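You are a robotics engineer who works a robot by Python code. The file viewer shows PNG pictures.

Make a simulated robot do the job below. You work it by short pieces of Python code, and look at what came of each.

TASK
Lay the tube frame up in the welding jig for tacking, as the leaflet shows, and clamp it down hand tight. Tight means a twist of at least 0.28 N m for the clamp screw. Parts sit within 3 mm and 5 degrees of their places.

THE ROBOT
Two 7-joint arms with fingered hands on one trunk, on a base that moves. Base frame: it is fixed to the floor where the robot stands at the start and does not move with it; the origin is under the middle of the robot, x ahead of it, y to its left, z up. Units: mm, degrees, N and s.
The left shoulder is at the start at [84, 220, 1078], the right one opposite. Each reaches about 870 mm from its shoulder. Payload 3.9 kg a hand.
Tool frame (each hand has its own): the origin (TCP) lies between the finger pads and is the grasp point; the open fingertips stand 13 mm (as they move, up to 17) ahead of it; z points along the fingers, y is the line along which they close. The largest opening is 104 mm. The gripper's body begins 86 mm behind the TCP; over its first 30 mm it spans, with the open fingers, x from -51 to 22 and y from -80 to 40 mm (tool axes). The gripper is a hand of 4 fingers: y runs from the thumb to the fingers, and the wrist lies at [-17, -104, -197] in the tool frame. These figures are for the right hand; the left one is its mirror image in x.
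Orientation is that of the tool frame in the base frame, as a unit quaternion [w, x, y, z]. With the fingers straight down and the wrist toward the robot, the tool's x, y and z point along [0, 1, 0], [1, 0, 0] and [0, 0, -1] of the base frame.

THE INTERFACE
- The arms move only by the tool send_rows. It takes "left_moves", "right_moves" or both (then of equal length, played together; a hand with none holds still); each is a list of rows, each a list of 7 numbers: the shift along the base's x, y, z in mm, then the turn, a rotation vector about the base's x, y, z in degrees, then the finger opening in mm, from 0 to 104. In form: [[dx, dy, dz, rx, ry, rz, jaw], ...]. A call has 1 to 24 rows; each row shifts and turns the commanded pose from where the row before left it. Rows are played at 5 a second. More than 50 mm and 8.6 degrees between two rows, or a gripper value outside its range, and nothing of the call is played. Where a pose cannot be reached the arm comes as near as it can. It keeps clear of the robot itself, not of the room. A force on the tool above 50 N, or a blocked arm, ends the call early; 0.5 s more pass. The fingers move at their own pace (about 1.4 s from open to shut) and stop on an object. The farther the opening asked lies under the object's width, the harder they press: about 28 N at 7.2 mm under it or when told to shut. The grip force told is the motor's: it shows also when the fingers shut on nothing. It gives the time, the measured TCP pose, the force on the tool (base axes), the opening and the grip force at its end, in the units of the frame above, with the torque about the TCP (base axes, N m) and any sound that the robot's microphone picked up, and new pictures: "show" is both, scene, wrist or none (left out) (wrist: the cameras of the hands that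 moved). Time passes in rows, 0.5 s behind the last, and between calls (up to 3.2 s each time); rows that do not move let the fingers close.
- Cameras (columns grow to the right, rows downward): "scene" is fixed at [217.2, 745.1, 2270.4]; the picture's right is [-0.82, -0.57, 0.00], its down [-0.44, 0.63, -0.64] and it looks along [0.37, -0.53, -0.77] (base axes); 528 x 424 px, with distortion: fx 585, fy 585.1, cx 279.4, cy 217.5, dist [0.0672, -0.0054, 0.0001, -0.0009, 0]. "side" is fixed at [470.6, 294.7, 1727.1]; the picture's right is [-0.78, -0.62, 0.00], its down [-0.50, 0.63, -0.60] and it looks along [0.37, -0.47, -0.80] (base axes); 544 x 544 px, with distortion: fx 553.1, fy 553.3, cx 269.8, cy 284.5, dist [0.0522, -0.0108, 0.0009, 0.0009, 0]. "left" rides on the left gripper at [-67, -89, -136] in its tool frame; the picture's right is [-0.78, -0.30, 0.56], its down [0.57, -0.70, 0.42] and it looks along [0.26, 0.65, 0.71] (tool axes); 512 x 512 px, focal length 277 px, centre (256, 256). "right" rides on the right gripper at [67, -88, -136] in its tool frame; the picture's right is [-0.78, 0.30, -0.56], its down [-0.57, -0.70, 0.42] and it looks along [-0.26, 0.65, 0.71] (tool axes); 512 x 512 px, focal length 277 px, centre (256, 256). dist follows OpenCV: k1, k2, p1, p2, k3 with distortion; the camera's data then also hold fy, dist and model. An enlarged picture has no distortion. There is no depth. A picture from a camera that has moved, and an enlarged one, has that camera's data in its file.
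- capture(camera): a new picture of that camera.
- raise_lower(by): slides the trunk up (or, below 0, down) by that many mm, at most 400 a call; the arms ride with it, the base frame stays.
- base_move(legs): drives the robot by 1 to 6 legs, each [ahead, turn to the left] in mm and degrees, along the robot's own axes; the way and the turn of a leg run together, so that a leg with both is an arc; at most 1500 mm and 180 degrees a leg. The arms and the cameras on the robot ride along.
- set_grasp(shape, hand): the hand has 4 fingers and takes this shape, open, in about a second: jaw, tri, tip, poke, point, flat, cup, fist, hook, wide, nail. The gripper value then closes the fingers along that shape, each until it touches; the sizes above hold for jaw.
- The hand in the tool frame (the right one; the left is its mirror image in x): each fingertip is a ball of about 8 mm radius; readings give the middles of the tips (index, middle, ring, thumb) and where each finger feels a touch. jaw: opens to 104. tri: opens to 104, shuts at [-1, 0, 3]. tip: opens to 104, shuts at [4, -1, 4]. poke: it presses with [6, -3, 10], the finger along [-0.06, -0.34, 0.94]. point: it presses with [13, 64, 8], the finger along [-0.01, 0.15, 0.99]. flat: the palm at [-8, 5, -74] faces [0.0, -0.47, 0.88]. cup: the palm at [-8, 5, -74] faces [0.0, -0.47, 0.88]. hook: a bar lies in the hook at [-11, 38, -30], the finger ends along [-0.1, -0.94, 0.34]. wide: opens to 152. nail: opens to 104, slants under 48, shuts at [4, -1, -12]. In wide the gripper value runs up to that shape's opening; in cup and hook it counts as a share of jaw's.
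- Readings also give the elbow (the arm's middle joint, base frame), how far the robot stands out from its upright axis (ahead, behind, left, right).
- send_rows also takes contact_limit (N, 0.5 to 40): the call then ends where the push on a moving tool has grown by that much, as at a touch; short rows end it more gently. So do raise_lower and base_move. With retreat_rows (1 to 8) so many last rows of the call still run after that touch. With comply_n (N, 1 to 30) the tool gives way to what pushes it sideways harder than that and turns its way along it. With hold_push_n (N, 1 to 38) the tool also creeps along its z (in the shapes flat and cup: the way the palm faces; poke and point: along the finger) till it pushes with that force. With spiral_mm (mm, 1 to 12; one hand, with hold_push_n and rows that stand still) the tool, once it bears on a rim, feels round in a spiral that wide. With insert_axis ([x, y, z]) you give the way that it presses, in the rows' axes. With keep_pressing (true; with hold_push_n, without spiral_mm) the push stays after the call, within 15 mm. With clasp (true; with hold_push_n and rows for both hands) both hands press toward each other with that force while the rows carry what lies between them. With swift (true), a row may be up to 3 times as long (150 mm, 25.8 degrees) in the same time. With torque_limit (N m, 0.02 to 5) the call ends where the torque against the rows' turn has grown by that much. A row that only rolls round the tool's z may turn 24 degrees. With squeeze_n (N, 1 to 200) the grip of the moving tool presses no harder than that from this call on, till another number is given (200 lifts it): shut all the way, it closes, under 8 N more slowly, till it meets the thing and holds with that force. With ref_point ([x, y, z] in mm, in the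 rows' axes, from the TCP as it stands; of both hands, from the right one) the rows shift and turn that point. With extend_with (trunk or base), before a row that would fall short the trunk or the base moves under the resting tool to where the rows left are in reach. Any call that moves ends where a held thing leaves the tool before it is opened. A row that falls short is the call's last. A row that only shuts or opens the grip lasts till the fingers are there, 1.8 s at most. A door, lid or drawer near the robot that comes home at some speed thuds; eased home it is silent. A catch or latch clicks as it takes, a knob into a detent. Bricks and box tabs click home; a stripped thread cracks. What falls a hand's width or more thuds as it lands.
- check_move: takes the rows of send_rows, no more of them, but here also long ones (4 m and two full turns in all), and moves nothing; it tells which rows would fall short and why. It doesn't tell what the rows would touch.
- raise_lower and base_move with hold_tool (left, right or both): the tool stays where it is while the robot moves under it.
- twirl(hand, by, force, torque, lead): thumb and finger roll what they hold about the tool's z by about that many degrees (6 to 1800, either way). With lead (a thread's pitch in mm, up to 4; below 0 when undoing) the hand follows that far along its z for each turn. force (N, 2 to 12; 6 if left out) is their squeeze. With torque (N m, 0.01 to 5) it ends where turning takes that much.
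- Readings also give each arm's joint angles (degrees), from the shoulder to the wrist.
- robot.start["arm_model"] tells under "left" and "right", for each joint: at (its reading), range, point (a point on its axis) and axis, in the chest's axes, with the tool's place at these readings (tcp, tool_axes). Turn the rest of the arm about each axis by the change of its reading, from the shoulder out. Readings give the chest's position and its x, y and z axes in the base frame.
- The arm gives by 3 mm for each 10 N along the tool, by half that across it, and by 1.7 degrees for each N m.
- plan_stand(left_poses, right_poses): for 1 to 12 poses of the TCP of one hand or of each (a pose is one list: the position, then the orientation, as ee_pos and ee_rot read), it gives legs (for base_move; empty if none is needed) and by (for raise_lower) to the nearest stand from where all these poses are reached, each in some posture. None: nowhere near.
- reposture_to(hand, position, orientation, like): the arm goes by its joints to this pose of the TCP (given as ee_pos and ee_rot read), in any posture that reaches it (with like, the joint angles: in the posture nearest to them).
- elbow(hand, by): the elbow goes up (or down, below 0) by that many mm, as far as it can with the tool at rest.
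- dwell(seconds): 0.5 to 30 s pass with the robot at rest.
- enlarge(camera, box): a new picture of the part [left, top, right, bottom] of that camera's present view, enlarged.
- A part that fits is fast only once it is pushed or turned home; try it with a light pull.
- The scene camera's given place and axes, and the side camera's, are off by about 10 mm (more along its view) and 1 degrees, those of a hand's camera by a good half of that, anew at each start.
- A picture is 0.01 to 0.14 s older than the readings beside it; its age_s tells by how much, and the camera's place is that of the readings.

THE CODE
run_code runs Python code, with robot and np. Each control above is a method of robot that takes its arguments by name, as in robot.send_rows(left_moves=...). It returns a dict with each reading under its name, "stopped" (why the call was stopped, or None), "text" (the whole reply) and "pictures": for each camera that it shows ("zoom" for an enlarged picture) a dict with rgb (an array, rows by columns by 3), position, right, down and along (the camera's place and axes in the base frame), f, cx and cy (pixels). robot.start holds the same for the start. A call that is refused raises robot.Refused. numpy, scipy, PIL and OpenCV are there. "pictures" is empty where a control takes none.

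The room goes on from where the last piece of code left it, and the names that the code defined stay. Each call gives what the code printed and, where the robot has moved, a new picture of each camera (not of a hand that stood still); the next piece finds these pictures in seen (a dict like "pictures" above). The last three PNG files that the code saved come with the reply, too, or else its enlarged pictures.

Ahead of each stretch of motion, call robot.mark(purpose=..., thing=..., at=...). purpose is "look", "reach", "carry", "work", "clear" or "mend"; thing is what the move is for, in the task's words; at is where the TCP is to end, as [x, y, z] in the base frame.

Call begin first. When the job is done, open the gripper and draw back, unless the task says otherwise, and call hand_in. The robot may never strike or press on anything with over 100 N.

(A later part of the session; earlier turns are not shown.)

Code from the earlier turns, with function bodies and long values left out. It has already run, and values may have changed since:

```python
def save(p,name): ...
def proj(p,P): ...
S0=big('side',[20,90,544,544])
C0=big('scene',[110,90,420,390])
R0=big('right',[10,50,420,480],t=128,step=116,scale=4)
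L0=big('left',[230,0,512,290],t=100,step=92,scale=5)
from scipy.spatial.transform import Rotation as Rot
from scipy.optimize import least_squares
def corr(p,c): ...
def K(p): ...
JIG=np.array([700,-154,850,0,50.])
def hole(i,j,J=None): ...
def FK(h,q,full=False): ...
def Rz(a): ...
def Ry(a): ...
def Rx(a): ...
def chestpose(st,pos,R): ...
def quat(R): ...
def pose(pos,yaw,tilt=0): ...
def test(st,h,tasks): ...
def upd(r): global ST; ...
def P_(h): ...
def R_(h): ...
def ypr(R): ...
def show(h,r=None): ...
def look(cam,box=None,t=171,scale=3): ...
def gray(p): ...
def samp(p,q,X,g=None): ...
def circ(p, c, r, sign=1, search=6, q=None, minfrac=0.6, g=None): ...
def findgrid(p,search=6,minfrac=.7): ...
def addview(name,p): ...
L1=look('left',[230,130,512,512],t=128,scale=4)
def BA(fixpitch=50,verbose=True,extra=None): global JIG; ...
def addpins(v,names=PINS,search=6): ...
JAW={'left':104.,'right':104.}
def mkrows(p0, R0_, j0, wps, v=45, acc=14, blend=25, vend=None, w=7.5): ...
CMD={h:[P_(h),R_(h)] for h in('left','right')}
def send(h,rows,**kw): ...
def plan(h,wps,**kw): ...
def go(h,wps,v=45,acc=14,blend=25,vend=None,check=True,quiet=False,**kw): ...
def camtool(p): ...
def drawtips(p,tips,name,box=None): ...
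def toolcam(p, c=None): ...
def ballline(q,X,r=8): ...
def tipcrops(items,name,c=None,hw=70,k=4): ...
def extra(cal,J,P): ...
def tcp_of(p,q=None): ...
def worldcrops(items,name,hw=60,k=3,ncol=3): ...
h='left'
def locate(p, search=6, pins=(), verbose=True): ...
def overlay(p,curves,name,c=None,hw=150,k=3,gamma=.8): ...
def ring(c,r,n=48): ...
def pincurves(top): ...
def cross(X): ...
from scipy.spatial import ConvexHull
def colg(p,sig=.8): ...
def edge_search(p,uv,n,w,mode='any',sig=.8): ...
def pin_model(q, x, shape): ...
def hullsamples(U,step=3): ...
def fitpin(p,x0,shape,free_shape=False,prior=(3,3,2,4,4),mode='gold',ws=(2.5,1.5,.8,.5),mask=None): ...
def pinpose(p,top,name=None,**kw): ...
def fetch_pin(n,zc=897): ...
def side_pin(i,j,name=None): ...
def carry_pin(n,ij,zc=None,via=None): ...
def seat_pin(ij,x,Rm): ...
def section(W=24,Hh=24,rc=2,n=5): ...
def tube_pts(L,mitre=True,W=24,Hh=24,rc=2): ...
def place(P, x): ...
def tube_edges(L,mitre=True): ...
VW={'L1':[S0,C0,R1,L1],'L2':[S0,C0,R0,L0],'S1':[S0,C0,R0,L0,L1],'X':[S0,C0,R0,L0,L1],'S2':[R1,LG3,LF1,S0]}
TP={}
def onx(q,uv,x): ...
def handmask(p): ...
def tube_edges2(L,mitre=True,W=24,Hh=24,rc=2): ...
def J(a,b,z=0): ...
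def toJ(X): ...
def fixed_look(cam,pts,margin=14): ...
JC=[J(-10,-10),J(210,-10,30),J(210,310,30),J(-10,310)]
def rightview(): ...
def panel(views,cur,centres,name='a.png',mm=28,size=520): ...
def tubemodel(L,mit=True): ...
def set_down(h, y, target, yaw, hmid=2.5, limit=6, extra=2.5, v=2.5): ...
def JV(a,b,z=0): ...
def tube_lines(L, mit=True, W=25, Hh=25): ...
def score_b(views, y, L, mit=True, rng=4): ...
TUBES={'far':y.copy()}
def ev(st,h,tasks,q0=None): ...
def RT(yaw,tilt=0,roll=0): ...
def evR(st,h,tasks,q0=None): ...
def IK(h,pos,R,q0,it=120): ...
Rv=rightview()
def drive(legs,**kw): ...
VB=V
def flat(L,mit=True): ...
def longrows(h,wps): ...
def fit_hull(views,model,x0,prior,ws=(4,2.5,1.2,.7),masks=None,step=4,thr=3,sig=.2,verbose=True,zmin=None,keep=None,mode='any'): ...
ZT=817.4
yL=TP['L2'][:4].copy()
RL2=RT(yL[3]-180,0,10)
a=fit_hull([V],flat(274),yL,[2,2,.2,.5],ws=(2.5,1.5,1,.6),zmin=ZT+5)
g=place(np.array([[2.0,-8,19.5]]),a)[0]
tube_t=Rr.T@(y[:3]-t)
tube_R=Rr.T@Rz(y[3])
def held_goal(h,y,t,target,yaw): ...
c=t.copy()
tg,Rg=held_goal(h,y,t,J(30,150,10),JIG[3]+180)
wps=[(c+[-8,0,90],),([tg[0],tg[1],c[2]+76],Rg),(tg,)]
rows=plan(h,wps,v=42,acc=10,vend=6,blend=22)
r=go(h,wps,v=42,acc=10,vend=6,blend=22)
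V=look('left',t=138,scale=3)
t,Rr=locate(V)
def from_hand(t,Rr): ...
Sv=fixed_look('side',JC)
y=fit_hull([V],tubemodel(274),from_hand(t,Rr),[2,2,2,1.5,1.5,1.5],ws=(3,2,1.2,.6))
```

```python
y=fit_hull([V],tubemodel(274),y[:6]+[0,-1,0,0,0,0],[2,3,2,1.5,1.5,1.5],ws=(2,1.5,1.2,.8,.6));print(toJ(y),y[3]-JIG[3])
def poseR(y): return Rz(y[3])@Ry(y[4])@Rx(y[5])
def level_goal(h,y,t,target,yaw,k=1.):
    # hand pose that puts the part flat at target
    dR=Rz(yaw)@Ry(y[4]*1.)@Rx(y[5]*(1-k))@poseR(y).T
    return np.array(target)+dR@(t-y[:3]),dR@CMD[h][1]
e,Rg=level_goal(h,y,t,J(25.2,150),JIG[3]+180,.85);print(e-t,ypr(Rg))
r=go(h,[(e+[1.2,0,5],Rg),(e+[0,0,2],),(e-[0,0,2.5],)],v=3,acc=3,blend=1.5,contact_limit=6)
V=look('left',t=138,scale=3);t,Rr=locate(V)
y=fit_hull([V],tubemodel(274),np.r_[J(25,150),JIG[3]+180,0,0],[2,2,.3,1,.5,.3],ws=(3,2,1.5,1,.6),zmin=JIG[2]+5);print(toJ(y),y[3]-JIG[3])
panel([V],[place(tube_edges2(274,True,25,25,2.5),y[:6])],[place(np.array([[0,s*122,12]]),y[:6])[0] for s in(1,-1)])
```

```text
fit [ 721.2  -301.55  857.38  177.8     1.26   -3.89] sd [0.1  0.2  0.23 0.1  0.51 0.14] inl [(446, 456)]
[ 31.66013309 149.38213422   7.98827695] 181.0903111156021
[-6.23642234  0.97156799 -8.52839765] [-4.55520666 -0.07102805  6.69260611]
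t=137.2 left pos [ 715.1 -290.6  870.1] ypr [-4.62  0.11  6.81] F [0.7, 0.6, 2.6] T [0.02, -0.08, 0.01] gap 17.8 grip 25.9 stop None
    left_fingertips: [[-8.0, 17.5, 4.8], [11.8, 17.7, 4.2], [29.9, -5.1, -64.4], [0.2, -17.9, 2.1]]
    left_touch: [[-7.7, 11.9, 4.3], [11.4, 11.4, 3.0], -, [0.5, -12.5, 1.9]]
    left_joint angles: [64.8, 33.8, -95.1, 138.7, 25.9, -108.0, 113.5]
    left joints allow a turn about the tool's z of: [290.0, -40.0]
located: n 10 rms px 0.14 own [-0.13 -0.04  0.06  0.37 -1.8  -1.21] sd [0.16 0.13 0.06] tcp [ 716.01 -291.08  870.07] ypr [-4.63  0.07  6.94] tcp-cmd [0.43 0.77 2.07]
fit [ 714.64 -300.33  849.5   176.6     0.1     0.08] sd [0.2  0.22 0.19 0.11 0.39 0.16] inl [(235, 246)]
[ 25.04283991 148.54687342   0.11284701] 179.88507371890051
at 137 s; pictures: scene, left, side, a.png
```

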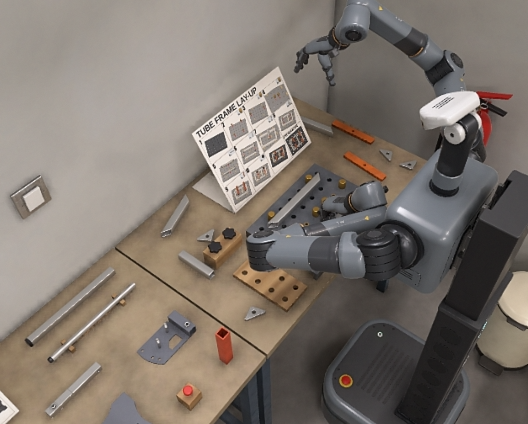

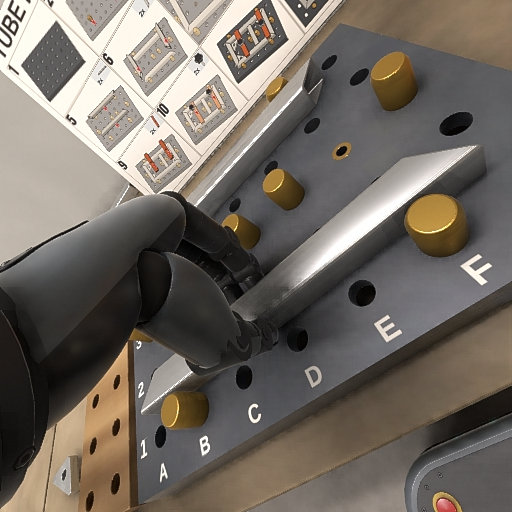

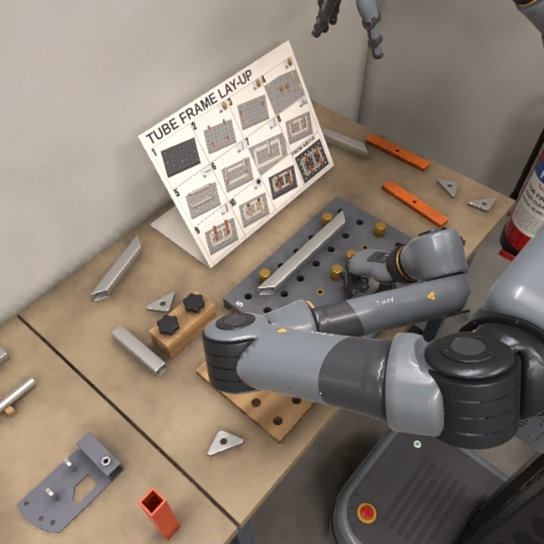

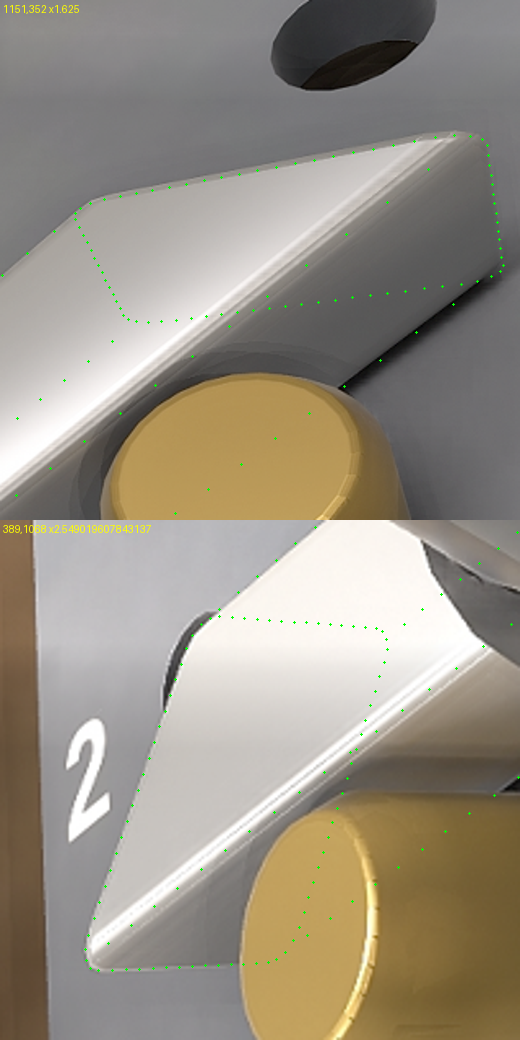

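```python
e=JV(-.4,1.7,.9)
r=send(h,[[*(e/2),0,0,0,6]]*2);show(h,r)
t0=t.copy();V=look('left',t=138,scale=3);t,Rr=locate(V);print(t-t0)
y=fit_hull([V],tubemodel(274),np.r_[y[:3]+t-t0,JIG[3]+180,0,0],[2,2,.3,1,.5,.3],ws=(2,1.5,1,.6),zmin=JIG[2]+5);print(toJ(y),y[3]-JIG[3]);TUBES['near']=y
panel([V],[place(tube_edges2(274,True,25,25,2.5),y[:6])],[place(np.array([[0,s*122,12]]),y[:6])[0] for s in(1,-1)])
```

```text
t=137.9 left pos [ 713.5 -291.4  870. ] ypr [-4.54  0.19  6.89] F [0.4, 1.7, 0.4] T [0.02, -0.03, 0.01] gap 17.8 grip 25.9 stop None
    left_fingertips: [[-8.0, 17.5, 4.8], [11.8, 17.7, 4.2], [29.9, -5.1, -64.4], [0.2, -17.9, 2.1]]
    left_touch: [[-8.5, 11.4, 4.2], [10.5, 11.8, 2.9], -, [0.2, -12.9, 1.6]]
    left_joint angles: [64.8, 33.5, -94.9, 138.5, 26.1, -108.2, 113.5]
    left joints allow a turn about the tool's z of: [290.0, -40.0]
located: n 10 rms px 0.2 own [-0.14 -0.07 -0.12  1.73 -1.01 -0.9 ] sd [0.17 0.13 0.07] tcp [ 715.27 -292.47  870.07] ypr [-4.64  0.1   6.96] tcp-cmd [0.19 1.07 1.17]
[-0.74278747 -1.38302609 -0.0041679 ]
fit [ 713.87 -301.64  849.57  176.56    0.06    0.12] sd [0.2  0.22 0.19 0.11 0.4  0.16] inl [(228, 242)]
[ 24.3475766  149.89162263   0.17835883] 179.8522308773107
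at 138 s; pictures: scene, side, a.png
```

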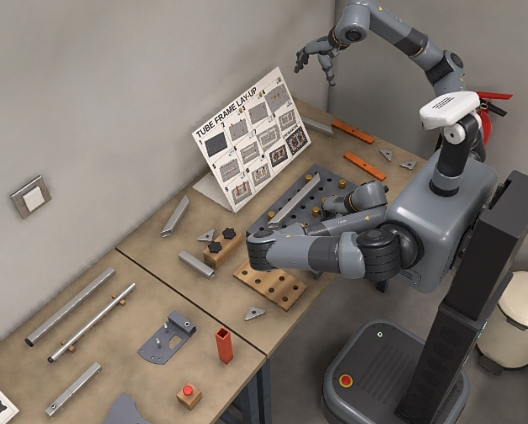

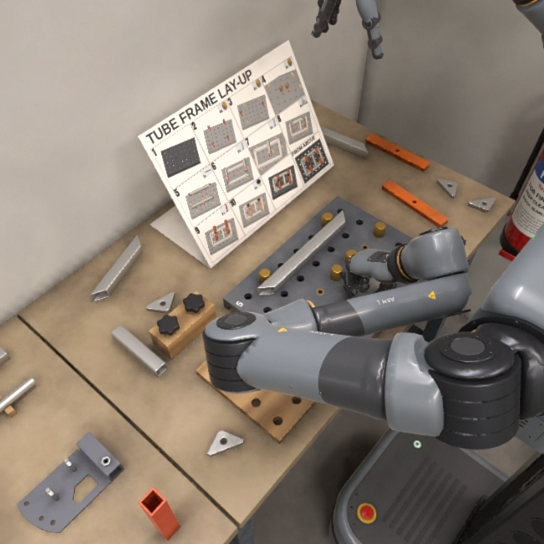

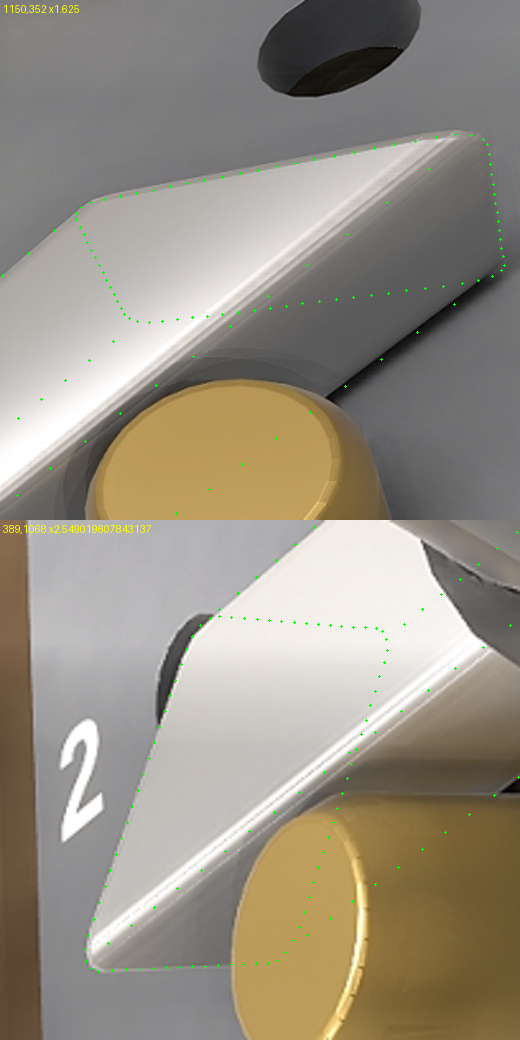

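```python
robot.mark(purpose='clear',thing='near long tube, let go',at=[715,-292,915])
r=send(h,[[0,0,0,0,0,0,36]])
yS=TP['S1'][:4].copy();gS=place(np.array([[0,31,19]]),yS)[0];print(gS)
robot.mark(purpose='reach',thing='first short tube',at=list(gS))
CMD[h][0]=t+[0,0,-1];c=CMD[h][0].copy()
r=go(h,[([c[0]+4,c[1],922],),([1125,-38,915],RT(yS[3]),60)],v=45,acc=12,blend=22)
r=upd(robot.set_grasp(shape='jaw',hand='left'));JAW[h]=104;show(h,r)
V=look('left',t=138,scale=3);t,Rr=locate(V);save(V,'b.png')
a=fit_hull([V],flat(174),yS,[3,3,.3,.5],ws=(4,2.5,1.5,1,.6),zmin=ZT+5)
Sv=fixed_look('side',JC)
for n in('far','near'):
    y=fit_hull([Sv],tubemodel(274),TUBES[n],[1,1,.1,1,.1,.1],ws=(1.5,1,.6),zmin=JIG[2]+5);print(n,toJ(y),y[3]-JIG[3])
save(Sv,'c.png')
```

```text
[1153.46805615  -36.6960841   836.2334936 ]
t=143.9 left pos [1122.8  -37.   917.6] ypr [13.33  0.23  0.11] F [0.3, -0.3, -0.1] T [-0.04, -0.01, 0.0] gap 58.4 grip 0.0 stop None
    left_fingertips: [[-10.1, 37.6, 4.2], [10.4, 38.1, 3.5], [30.6, -6.4, -54.7], [-0.4, -37.5, 3.5]]
    left_joint angles: [67.2, 55.2, -73.3, 80.8, 50.8, -60.7, 68.3]
    left joints allow a turn about the tool's z of: [80.0, -70.0]
t=144.8 left pos [1123.   -37.2  916.7] ypr [13.4   0.14  0.18] F [0.1, -0.4, -0.2] T [0.03, 0.0, -0.01] gap 92.9 grip 0.0 stop None
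    left_fingertips: [[-11.4, 58.0, 3.3], [10.5, 60.0, 4.3], [33.7, 49.6, 2.7], [-0.2, -58.9, 0.8]]
    left_joint angles: [67.2, 55.2, -73.3, 81.0, 50.6, -60.8, 68.6]
no marks
fit [1159.97  -63.9   817.23   13.81] sd [0.23 0.44 0.3  0.06] inl [(134, 135)]
fit [ 864.57 -310.99  849.19   -3.38    0.21   -0.07] sd [0.07 0.17 0.1  0.04 0.1  0.08] inl [(209, 209)]
far [175.33289408 150.57726076  -0.20119476] -0.08834514824916484
fit [ 713.71 -301.92  849.57  176.72    0.07    0.12] sd [0.06 0.23 0.1  0.05 0.1  0.09] inl [(183, 189)]
near [ 24.20782655 150.17995897   0.17893975] 180.00836660126248
at 145 s; pictures: scene, left, side, b.png, c.png
```

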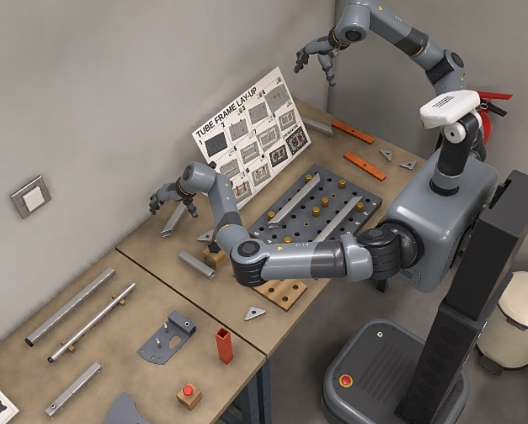

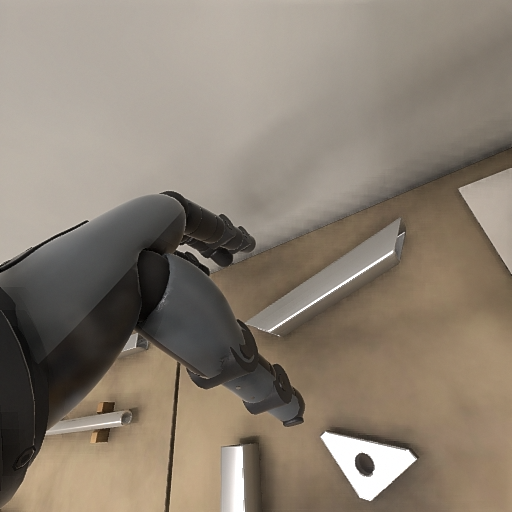

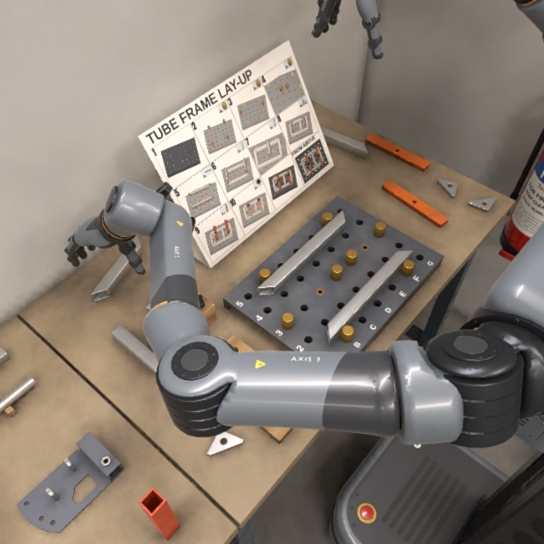

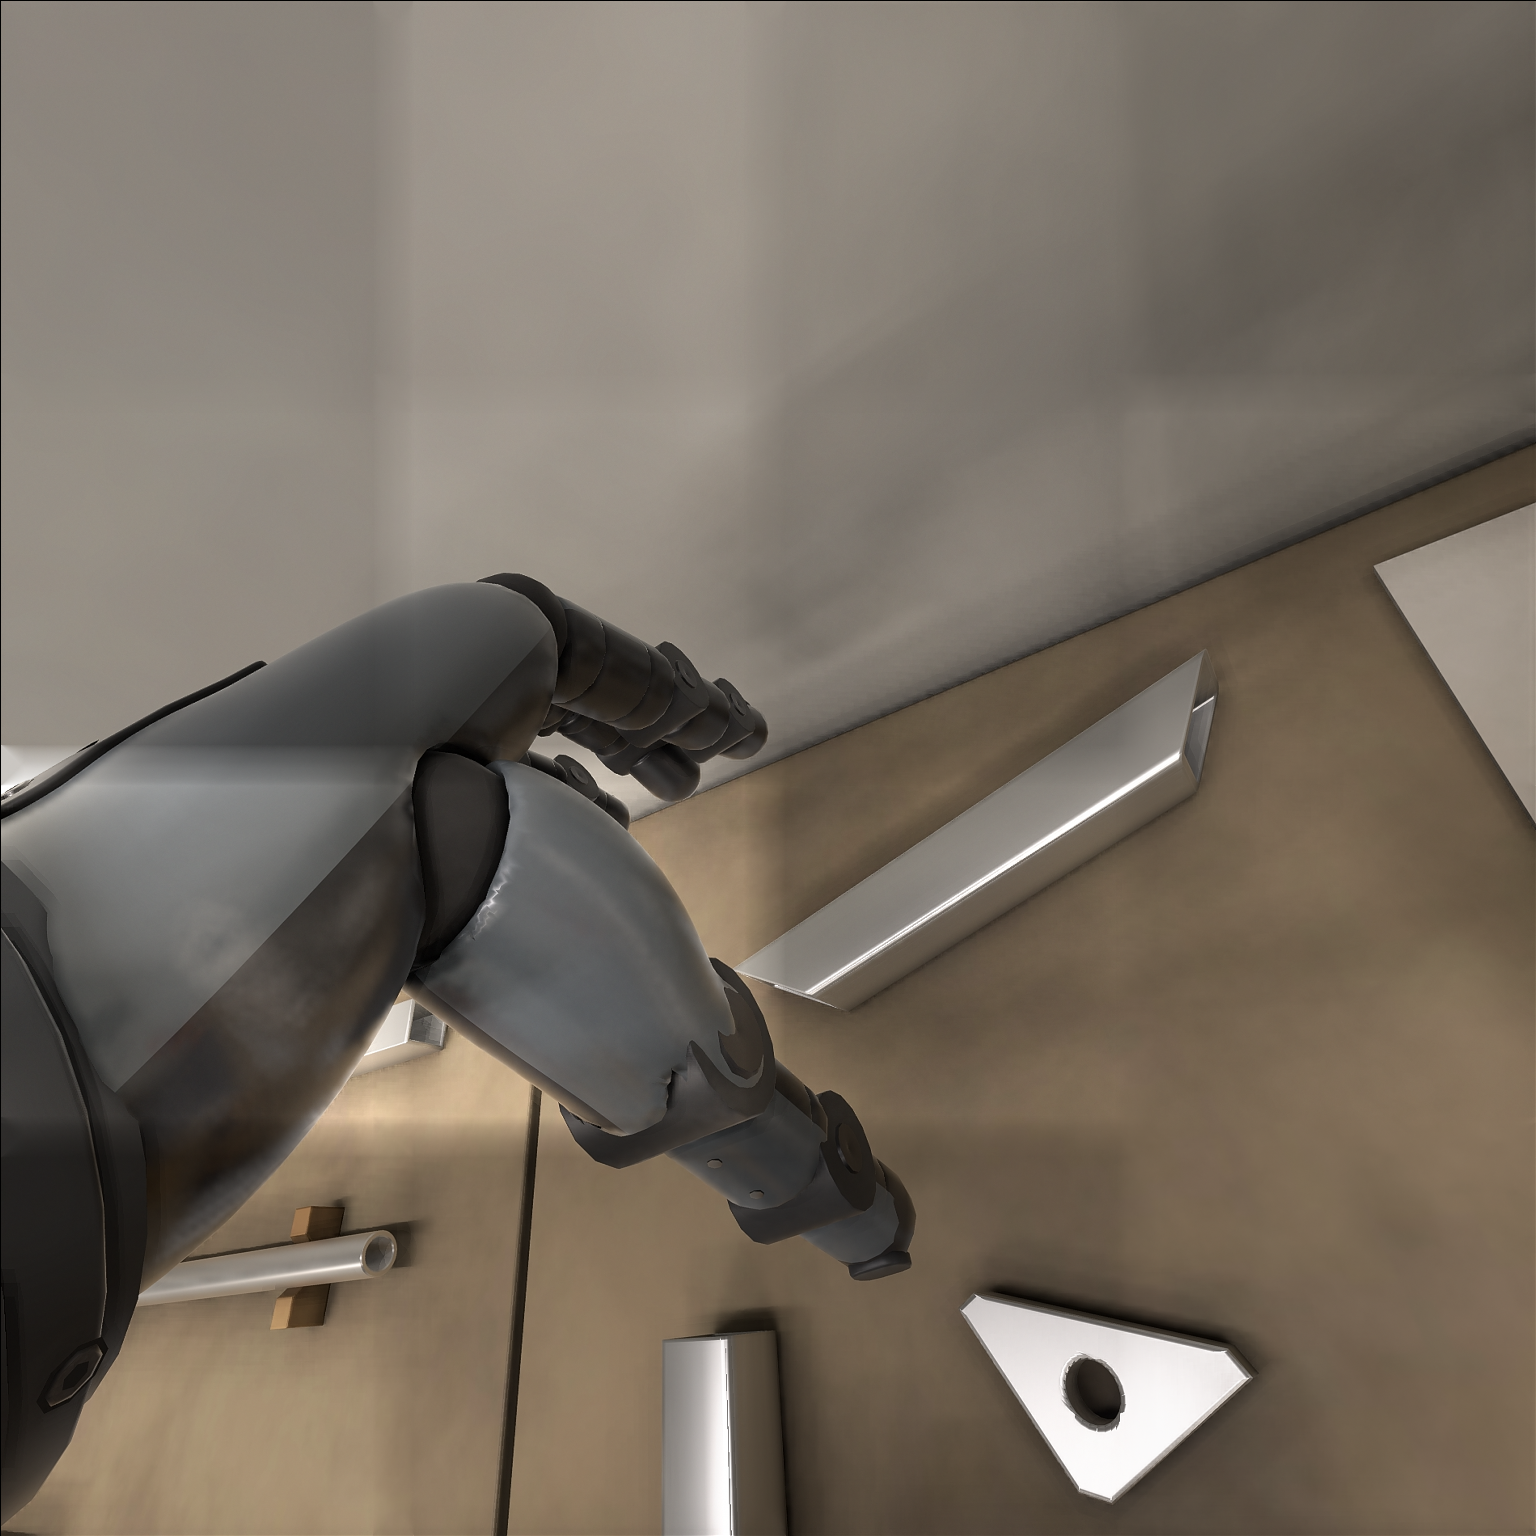

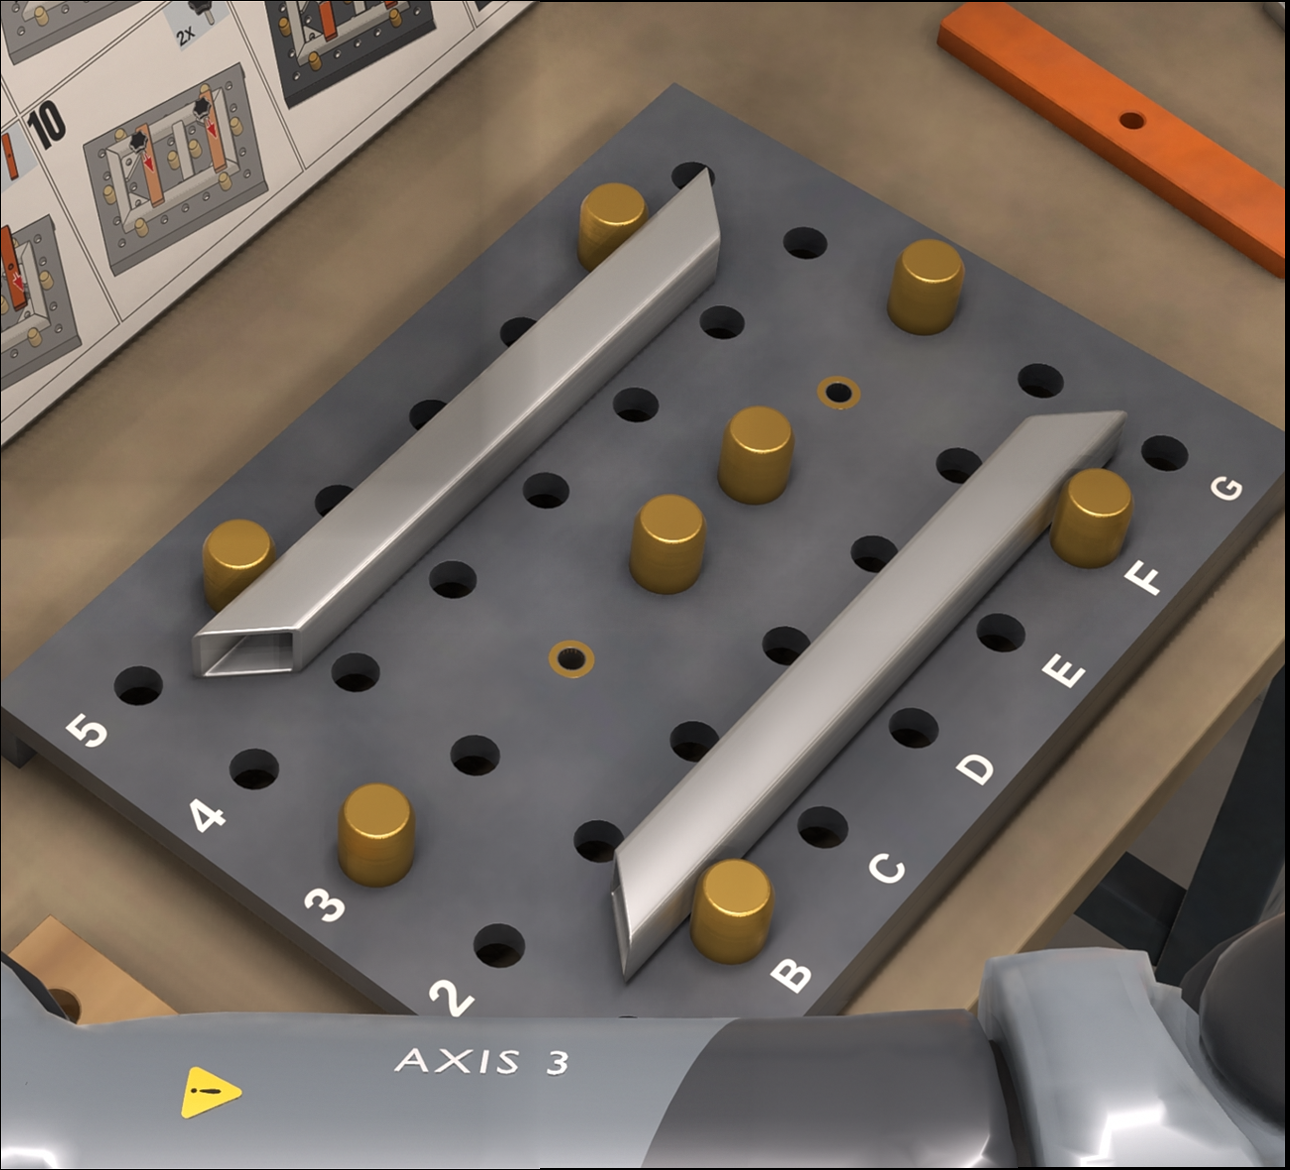

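```python
VG2=V
CMD[h]=[t.copy(),Rr.copy()];JAW[h]=40
g=place(np.array([[0,31,19]]),a)[0]
r=go(h,[(g+[-4,0,48],RT(a[3]),40),(g+[0,0,32],),(g,)],v=14,acc=7,vend=4,blend=10)
if not r['stopped']:
    r=send(h,[[0,0,0,0,0,0,4]],squeeze_n=200);show(h,r)
V=look('left',t=138,scale=3);t,Rr=locate(V)
y=fit_hull([V],flat(174),np.r_[a[:2]+(t-g)[:2]*.5,ZT,a[3]],[3,3,1,1.5],ws=(3,2.5,1.5,1,.6),zmin=ZT+5);tube_t=Rr.T@(y[:3]-t);tube_R=Rr.T@Rz(y[3]);print(tube_t)
panel([V],[place(tube_edges2(174,True,25,25,2.5),y[:4])],[place(np.array([[0,s*72,12]]),y[:4])[0] for s in(1,-1)])
```

```text
t=147.2 left pos [1150.1  -33.   838.1] ypr [14.38 -0.16 -0.02] F [-0.1, -0.2, -0.4] T [0.01, 0.02, -0.02] gap 40.1 grip 0.0 stop None
    left_fingertips: [[-9.6, 28.4, 3.6], [10.1, 27.6, 4.3], [31.9, 27.7, 0.2], [0.3, -28.4, 2.4]]
    left_joint angles: [63.4, 44.4, -75.5, 63.8, 46.7, -51.5, 67.6]
    left joints allow a turn about the tool's z of: [50.0, -50.0]
t=148.5 left pos [1150.   -32.8  838.4] ypr [14.38 -0.16 -0.02] F [-1.1, 0.1, 0.3] T [0.0, -0.02, -0.01] gap 21.7 grip 28.0 stop None
    left_mean force: [0.31, 0.11, -0.14]
    left_fingertips: [[-8.3, 18.4, 4.1], [11.5, 17.3, 3.6], [30.7, 19.0, 0.5], [-0.5, -20.5, 2.8]]
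    left_touch: [[-8.4, 12.4, 3.6], [11.6, 10.6, 4.1], -, [0.6, -13.7, 3.2]]
    left_joint angles: [63.4, 44.5, -75.5, 63.9, 46.7, -51.6, 67.6]
    left joints allow a turn about the tool's z of: [50.0, -50.0]
no marks
fit [1157.79  -61.22  817.19   14.9 ] sd [0.8  0.39 0.96 0.13] inl [(111, 112)]
[-30.05490367  -1.95968153  18.39571921]
at 149 s; pictures: scene, left, side, a.png
```

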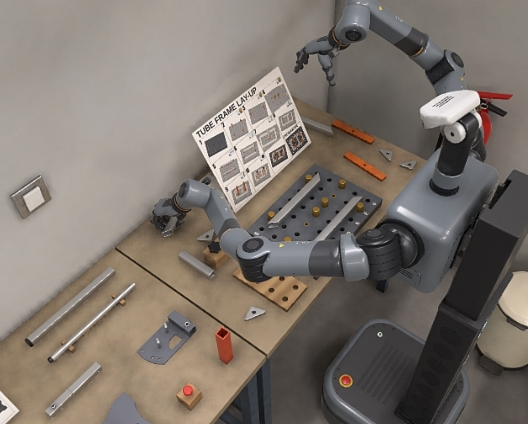

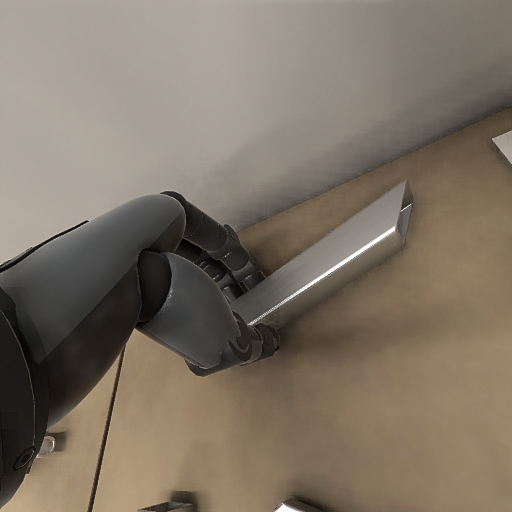

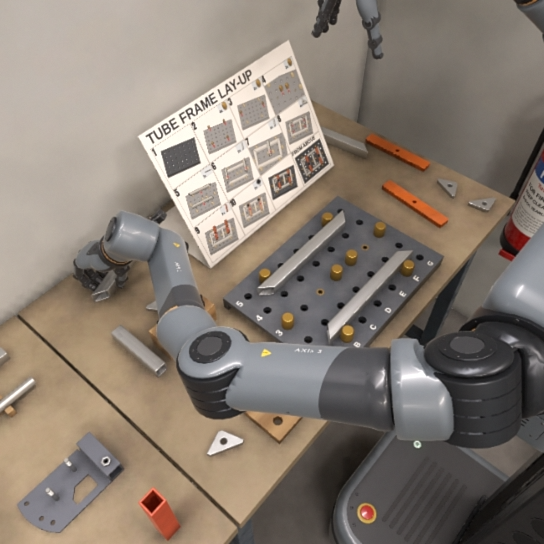

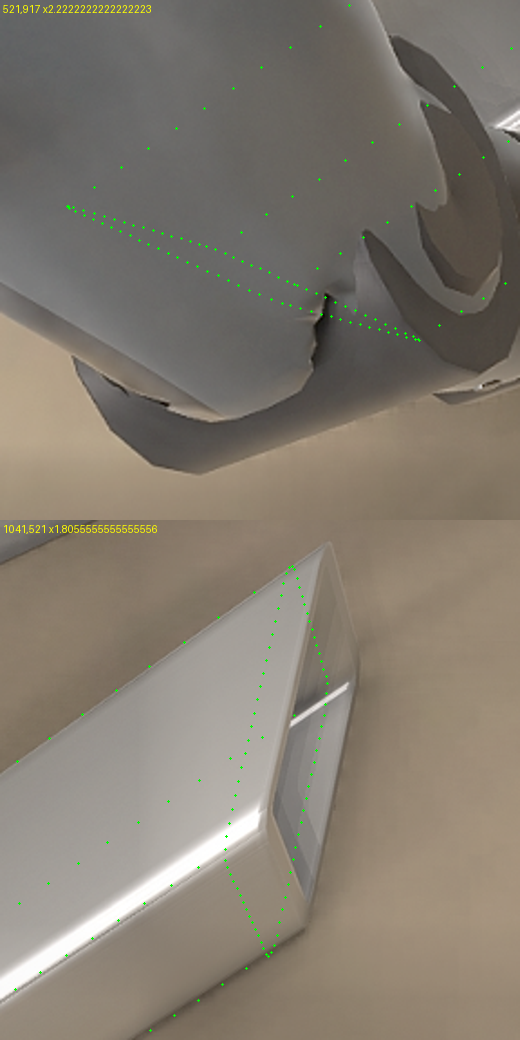

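```python
y=fit_hull([V],flat(174),np.r_[place(np.array([[0,-4.5,0]]),y)[0],y[3]],[3,3,.5,1.5],ws=(2,1.5,1,.6));tube_t=Rr.T@(y[:3]-t);tube_R=Rr.T@Rz(y[3]);print(tube_t)
CMD[h]=[t.copy(),Rr.copy()]
robot.mark(purpose='carry',thing='short tube to pin G3',at=list(J(134,275,19)))
r=go(h,[(t+[-4,0,60],)],v=16,acc=6)
V=look('left',t=138,scale=3);t,Rr=locate(V)
Sv=fixed_look('side',[t+[100,100,-40],t+[-100,-150,20]])
save(V,'b.png');save(Sv,'c.png');print(from_hand(t,Rr))
```

```text
fit [1160.24  -65.07  815.6    14.83] sd [0.22 0.15 0.32 0.09] inl [(266, 267)]
[-34.39687075  -0.54627479  19.98794571]
t=150.3 left pos [1145.5  -31.5  897.8] ypr [14.38 -0.18  0.14] F [0.2, 0.3, -1.3] T [0.09, 0.03, 0.02] gap 19.0 grip 27.9 stop None
    left_fingertips: [[-7.4, 17.0, 3.2], [11.0, 16.9, 4.2], [31.4, 18.0, 0.5], [0.1, -18.2, 2.5]]
    left_touch: [[-7.8, 13.0, 3.0], [10.5, 11.7, 3.6], [32.2, 12.0, -0.2], [-0.4, -12.6, 1.8]]
    left_joint angles: [67.9, 50.7, -74.6, 72.5, 50.9, -57.7, 66.9]
    left joints allow a turn about the tool's z of: [70.0, -60.0]
no marks
[1155.79280515  -63.98461565  876.71722341   14.87813417   -0.03122567    0.1113568 ]
at 150 s; pictures: scene, left, side, b.png, c.png
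```

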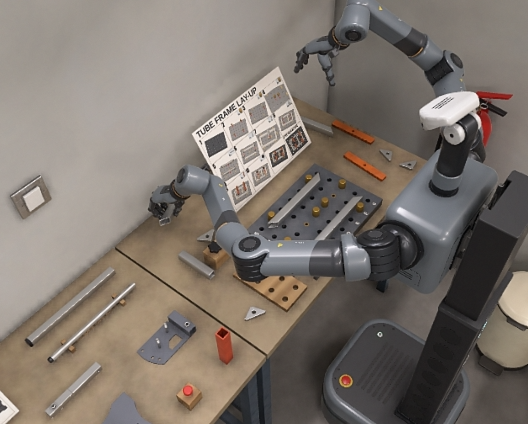

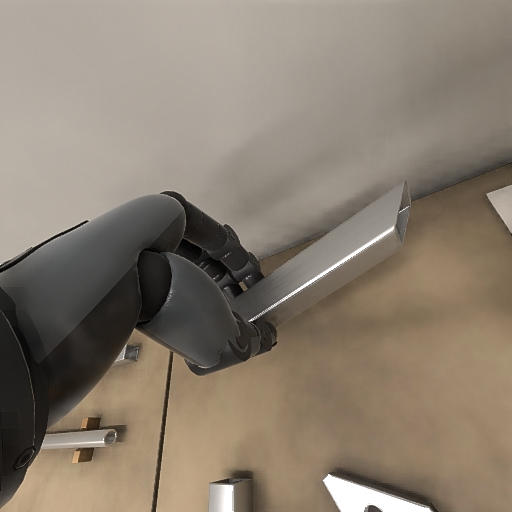

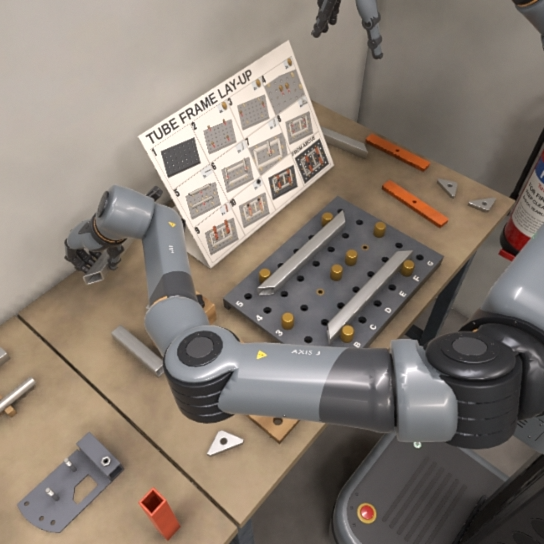

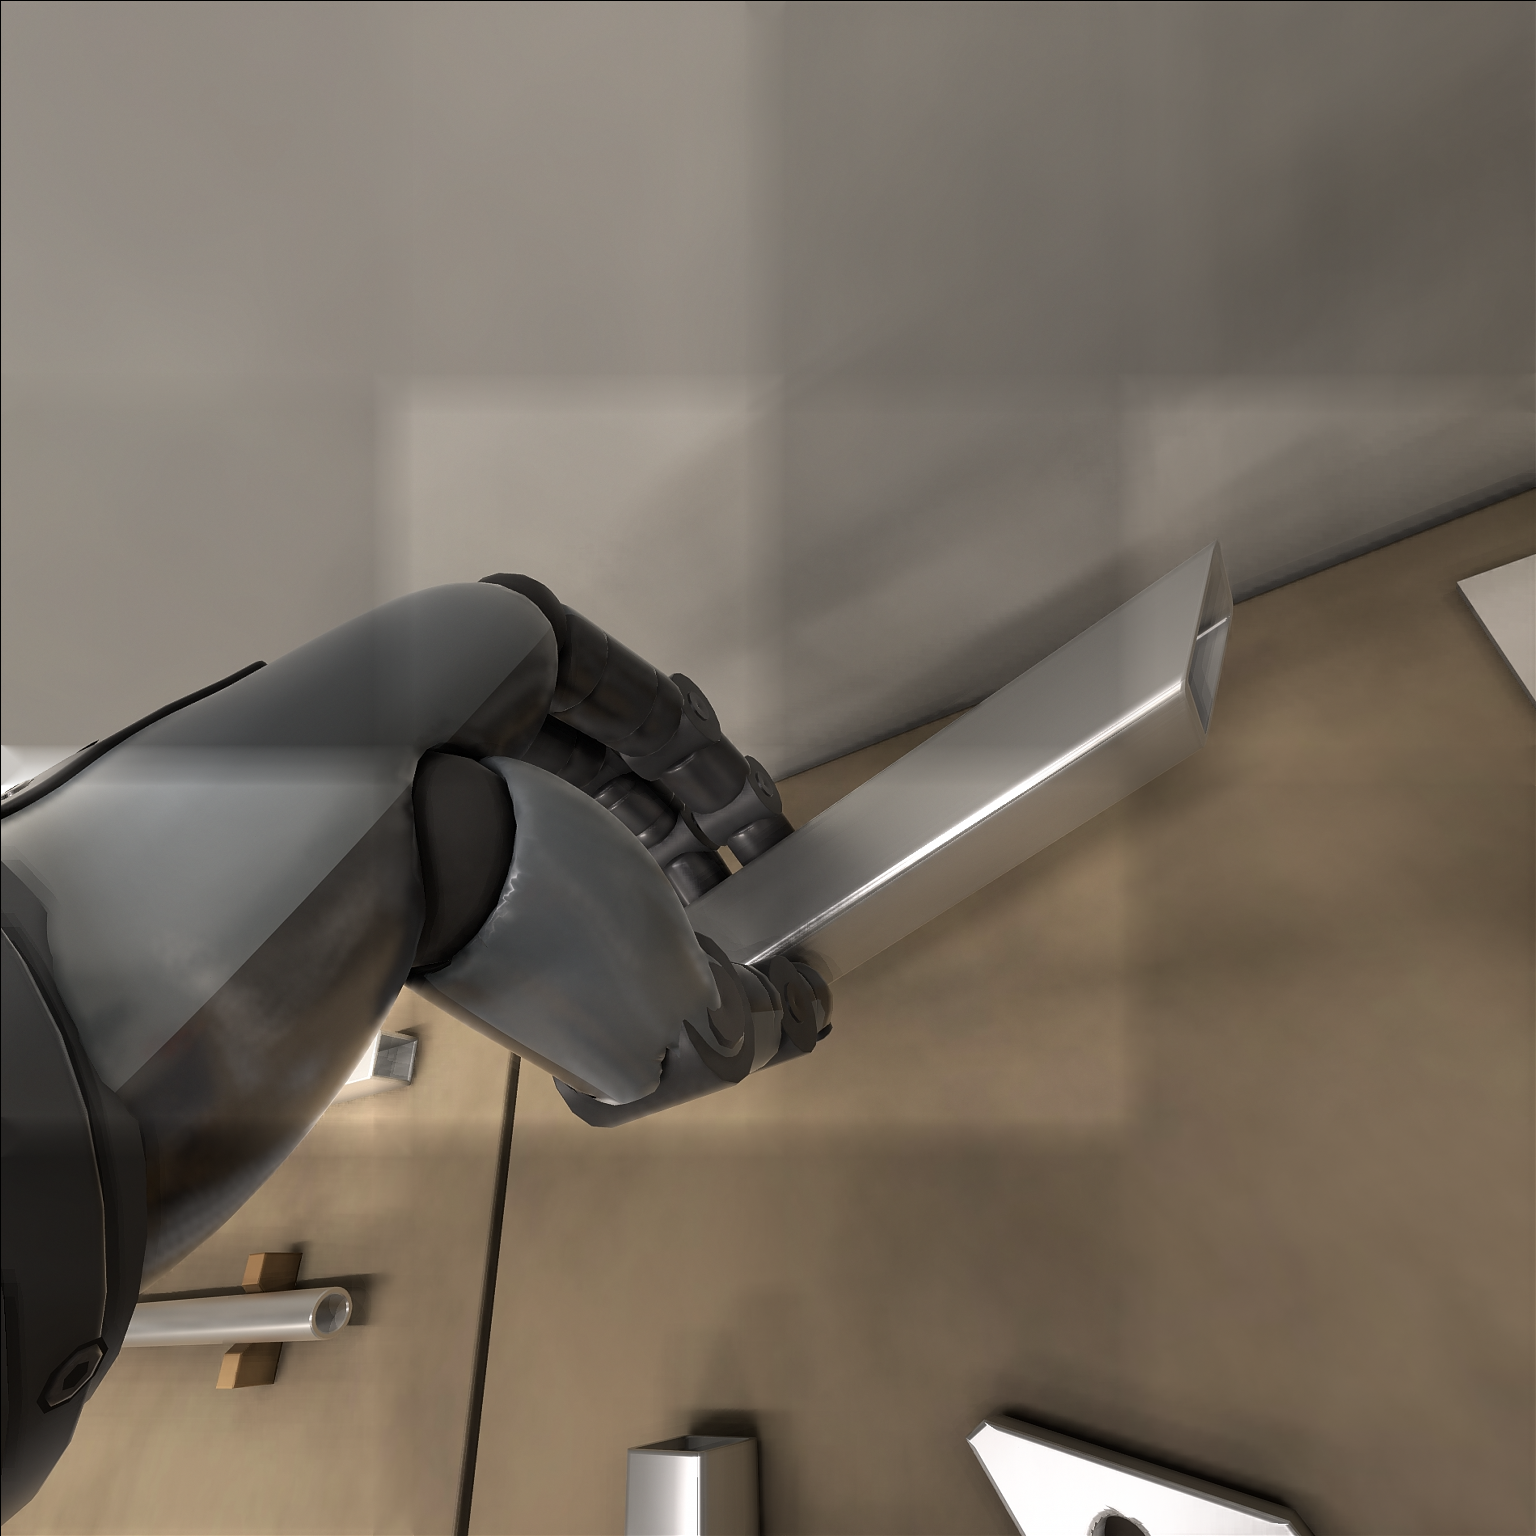

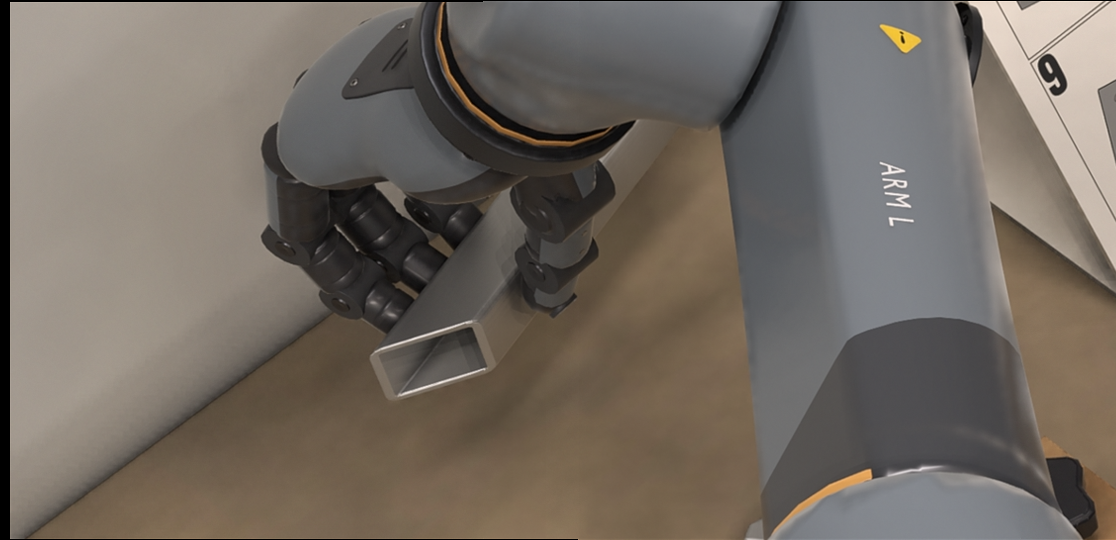

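```python
y=fit_hull([V],tubemodel(174),from_hand(t,Rr),[1,1,1,1.5,1.5,1.5],ws=(2,1.5,1,.6));tube_t=Rr.T@(y[:3]-t);tube_R=Rr.T@poseR(y)
CMD[h]=[t.copy(),Rr.copy()]
tg,Rg=level_goal(h,y,t,J(100,277,33),JIG[3]-90);print(tg,ypr(Rg))
wps=[([1125,-32,935],),([985,-50,938],RT(-20)),(tg+[0,0,22],Rg),(tg,)]
print(len(plan(h,wps,v=42,acc=10,vend=6,blend=25)))
r=go(h,wps,v=42,acc=10,vend=6,blend=25)
V=look('left',t=138,scale=3);t,Rr=locate(V);CMD[h]=[t.copy(),Rr.copy()];save(V,'b.png')
Sv=fixed_look('side',JC);save(Sv,'c.png')
y=fit_hull([V],tubemodel(174),from_hand(t,Rr),[1,1,1,1.5,1.5,1.5],ws=(2,1.5,1,.6));print(toJ(y),y[3]-JIG[3],from_hand(t,Rr))
panel([V,Sv],[place(tube_edges2(174,True,25,25,2.5),y[:6])],[place(np.array([[0,s*72,12]]),y[:6])[0] for s in(1,-1)])
```

```text
fit [1156.97  -63.19  876.19   15.32   -0.59    1.86] sd [0.24 0.25 0.49 0.36 0.75 0.55] inl [(263, 263)]
[ 816.58480689 -434.55055544  901.89087836] [-94.25393045  -0.29032493  -1.70079932]
22
t=155.1 left pos [ 815.3 -435.6  903.8] ypr [-94.36  -0.06  -1.6 ] F [0.1, -0.6, -2.7] T [-0.01, -0.07, 0.01] gap 18.7 grip 27.9 stop None
    left_fingertips: [[-7.4, 17.0, 3.2], [11.0, 16.9, 4.2], [31.4, 18.0, 0.5], [0.1, -18.2, 2.5]]
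    left_touch: [[-8.5, 13.0, 2.9], [10.6, 11.6, 3.9], [31.4, 11.9, -1.7], [0.5, -12.7, 1.9]]
    left_joint angles: [74.6, 30.9, -76.4, 103.7, 83.4, -48.8, -5.5]
    left joints allow a turn about the tool's z of: [110.0, -170.0]
located: n 5 rms px 0.12 own [-0.09 -0.02 -0.03  0.22  1.96 -0.84] sd [0.27 0.28 0.16] tcp [ 816.81 -437.    901.7 ] ypr [-94.36  -0.16  -1.72] tcp-cmd [ 0.22 -2.45 -0.19]
fit [ 784.6  -435.01  882.41  -95.1    -0.58   -3.1 ] sd [0.25 0.29 0.59 0.37 0.86 0.61] inl [(235, 253)]
[102.61457346 278.98612373  33.01908792] -91.81377009142662 [ 782.3251957  -435.2178539   882.21086129  -93.39320224   -0.45654606   -0.01211476]
at 155 s; pictures: scene, left, side, b.png, c.png, a.png
```

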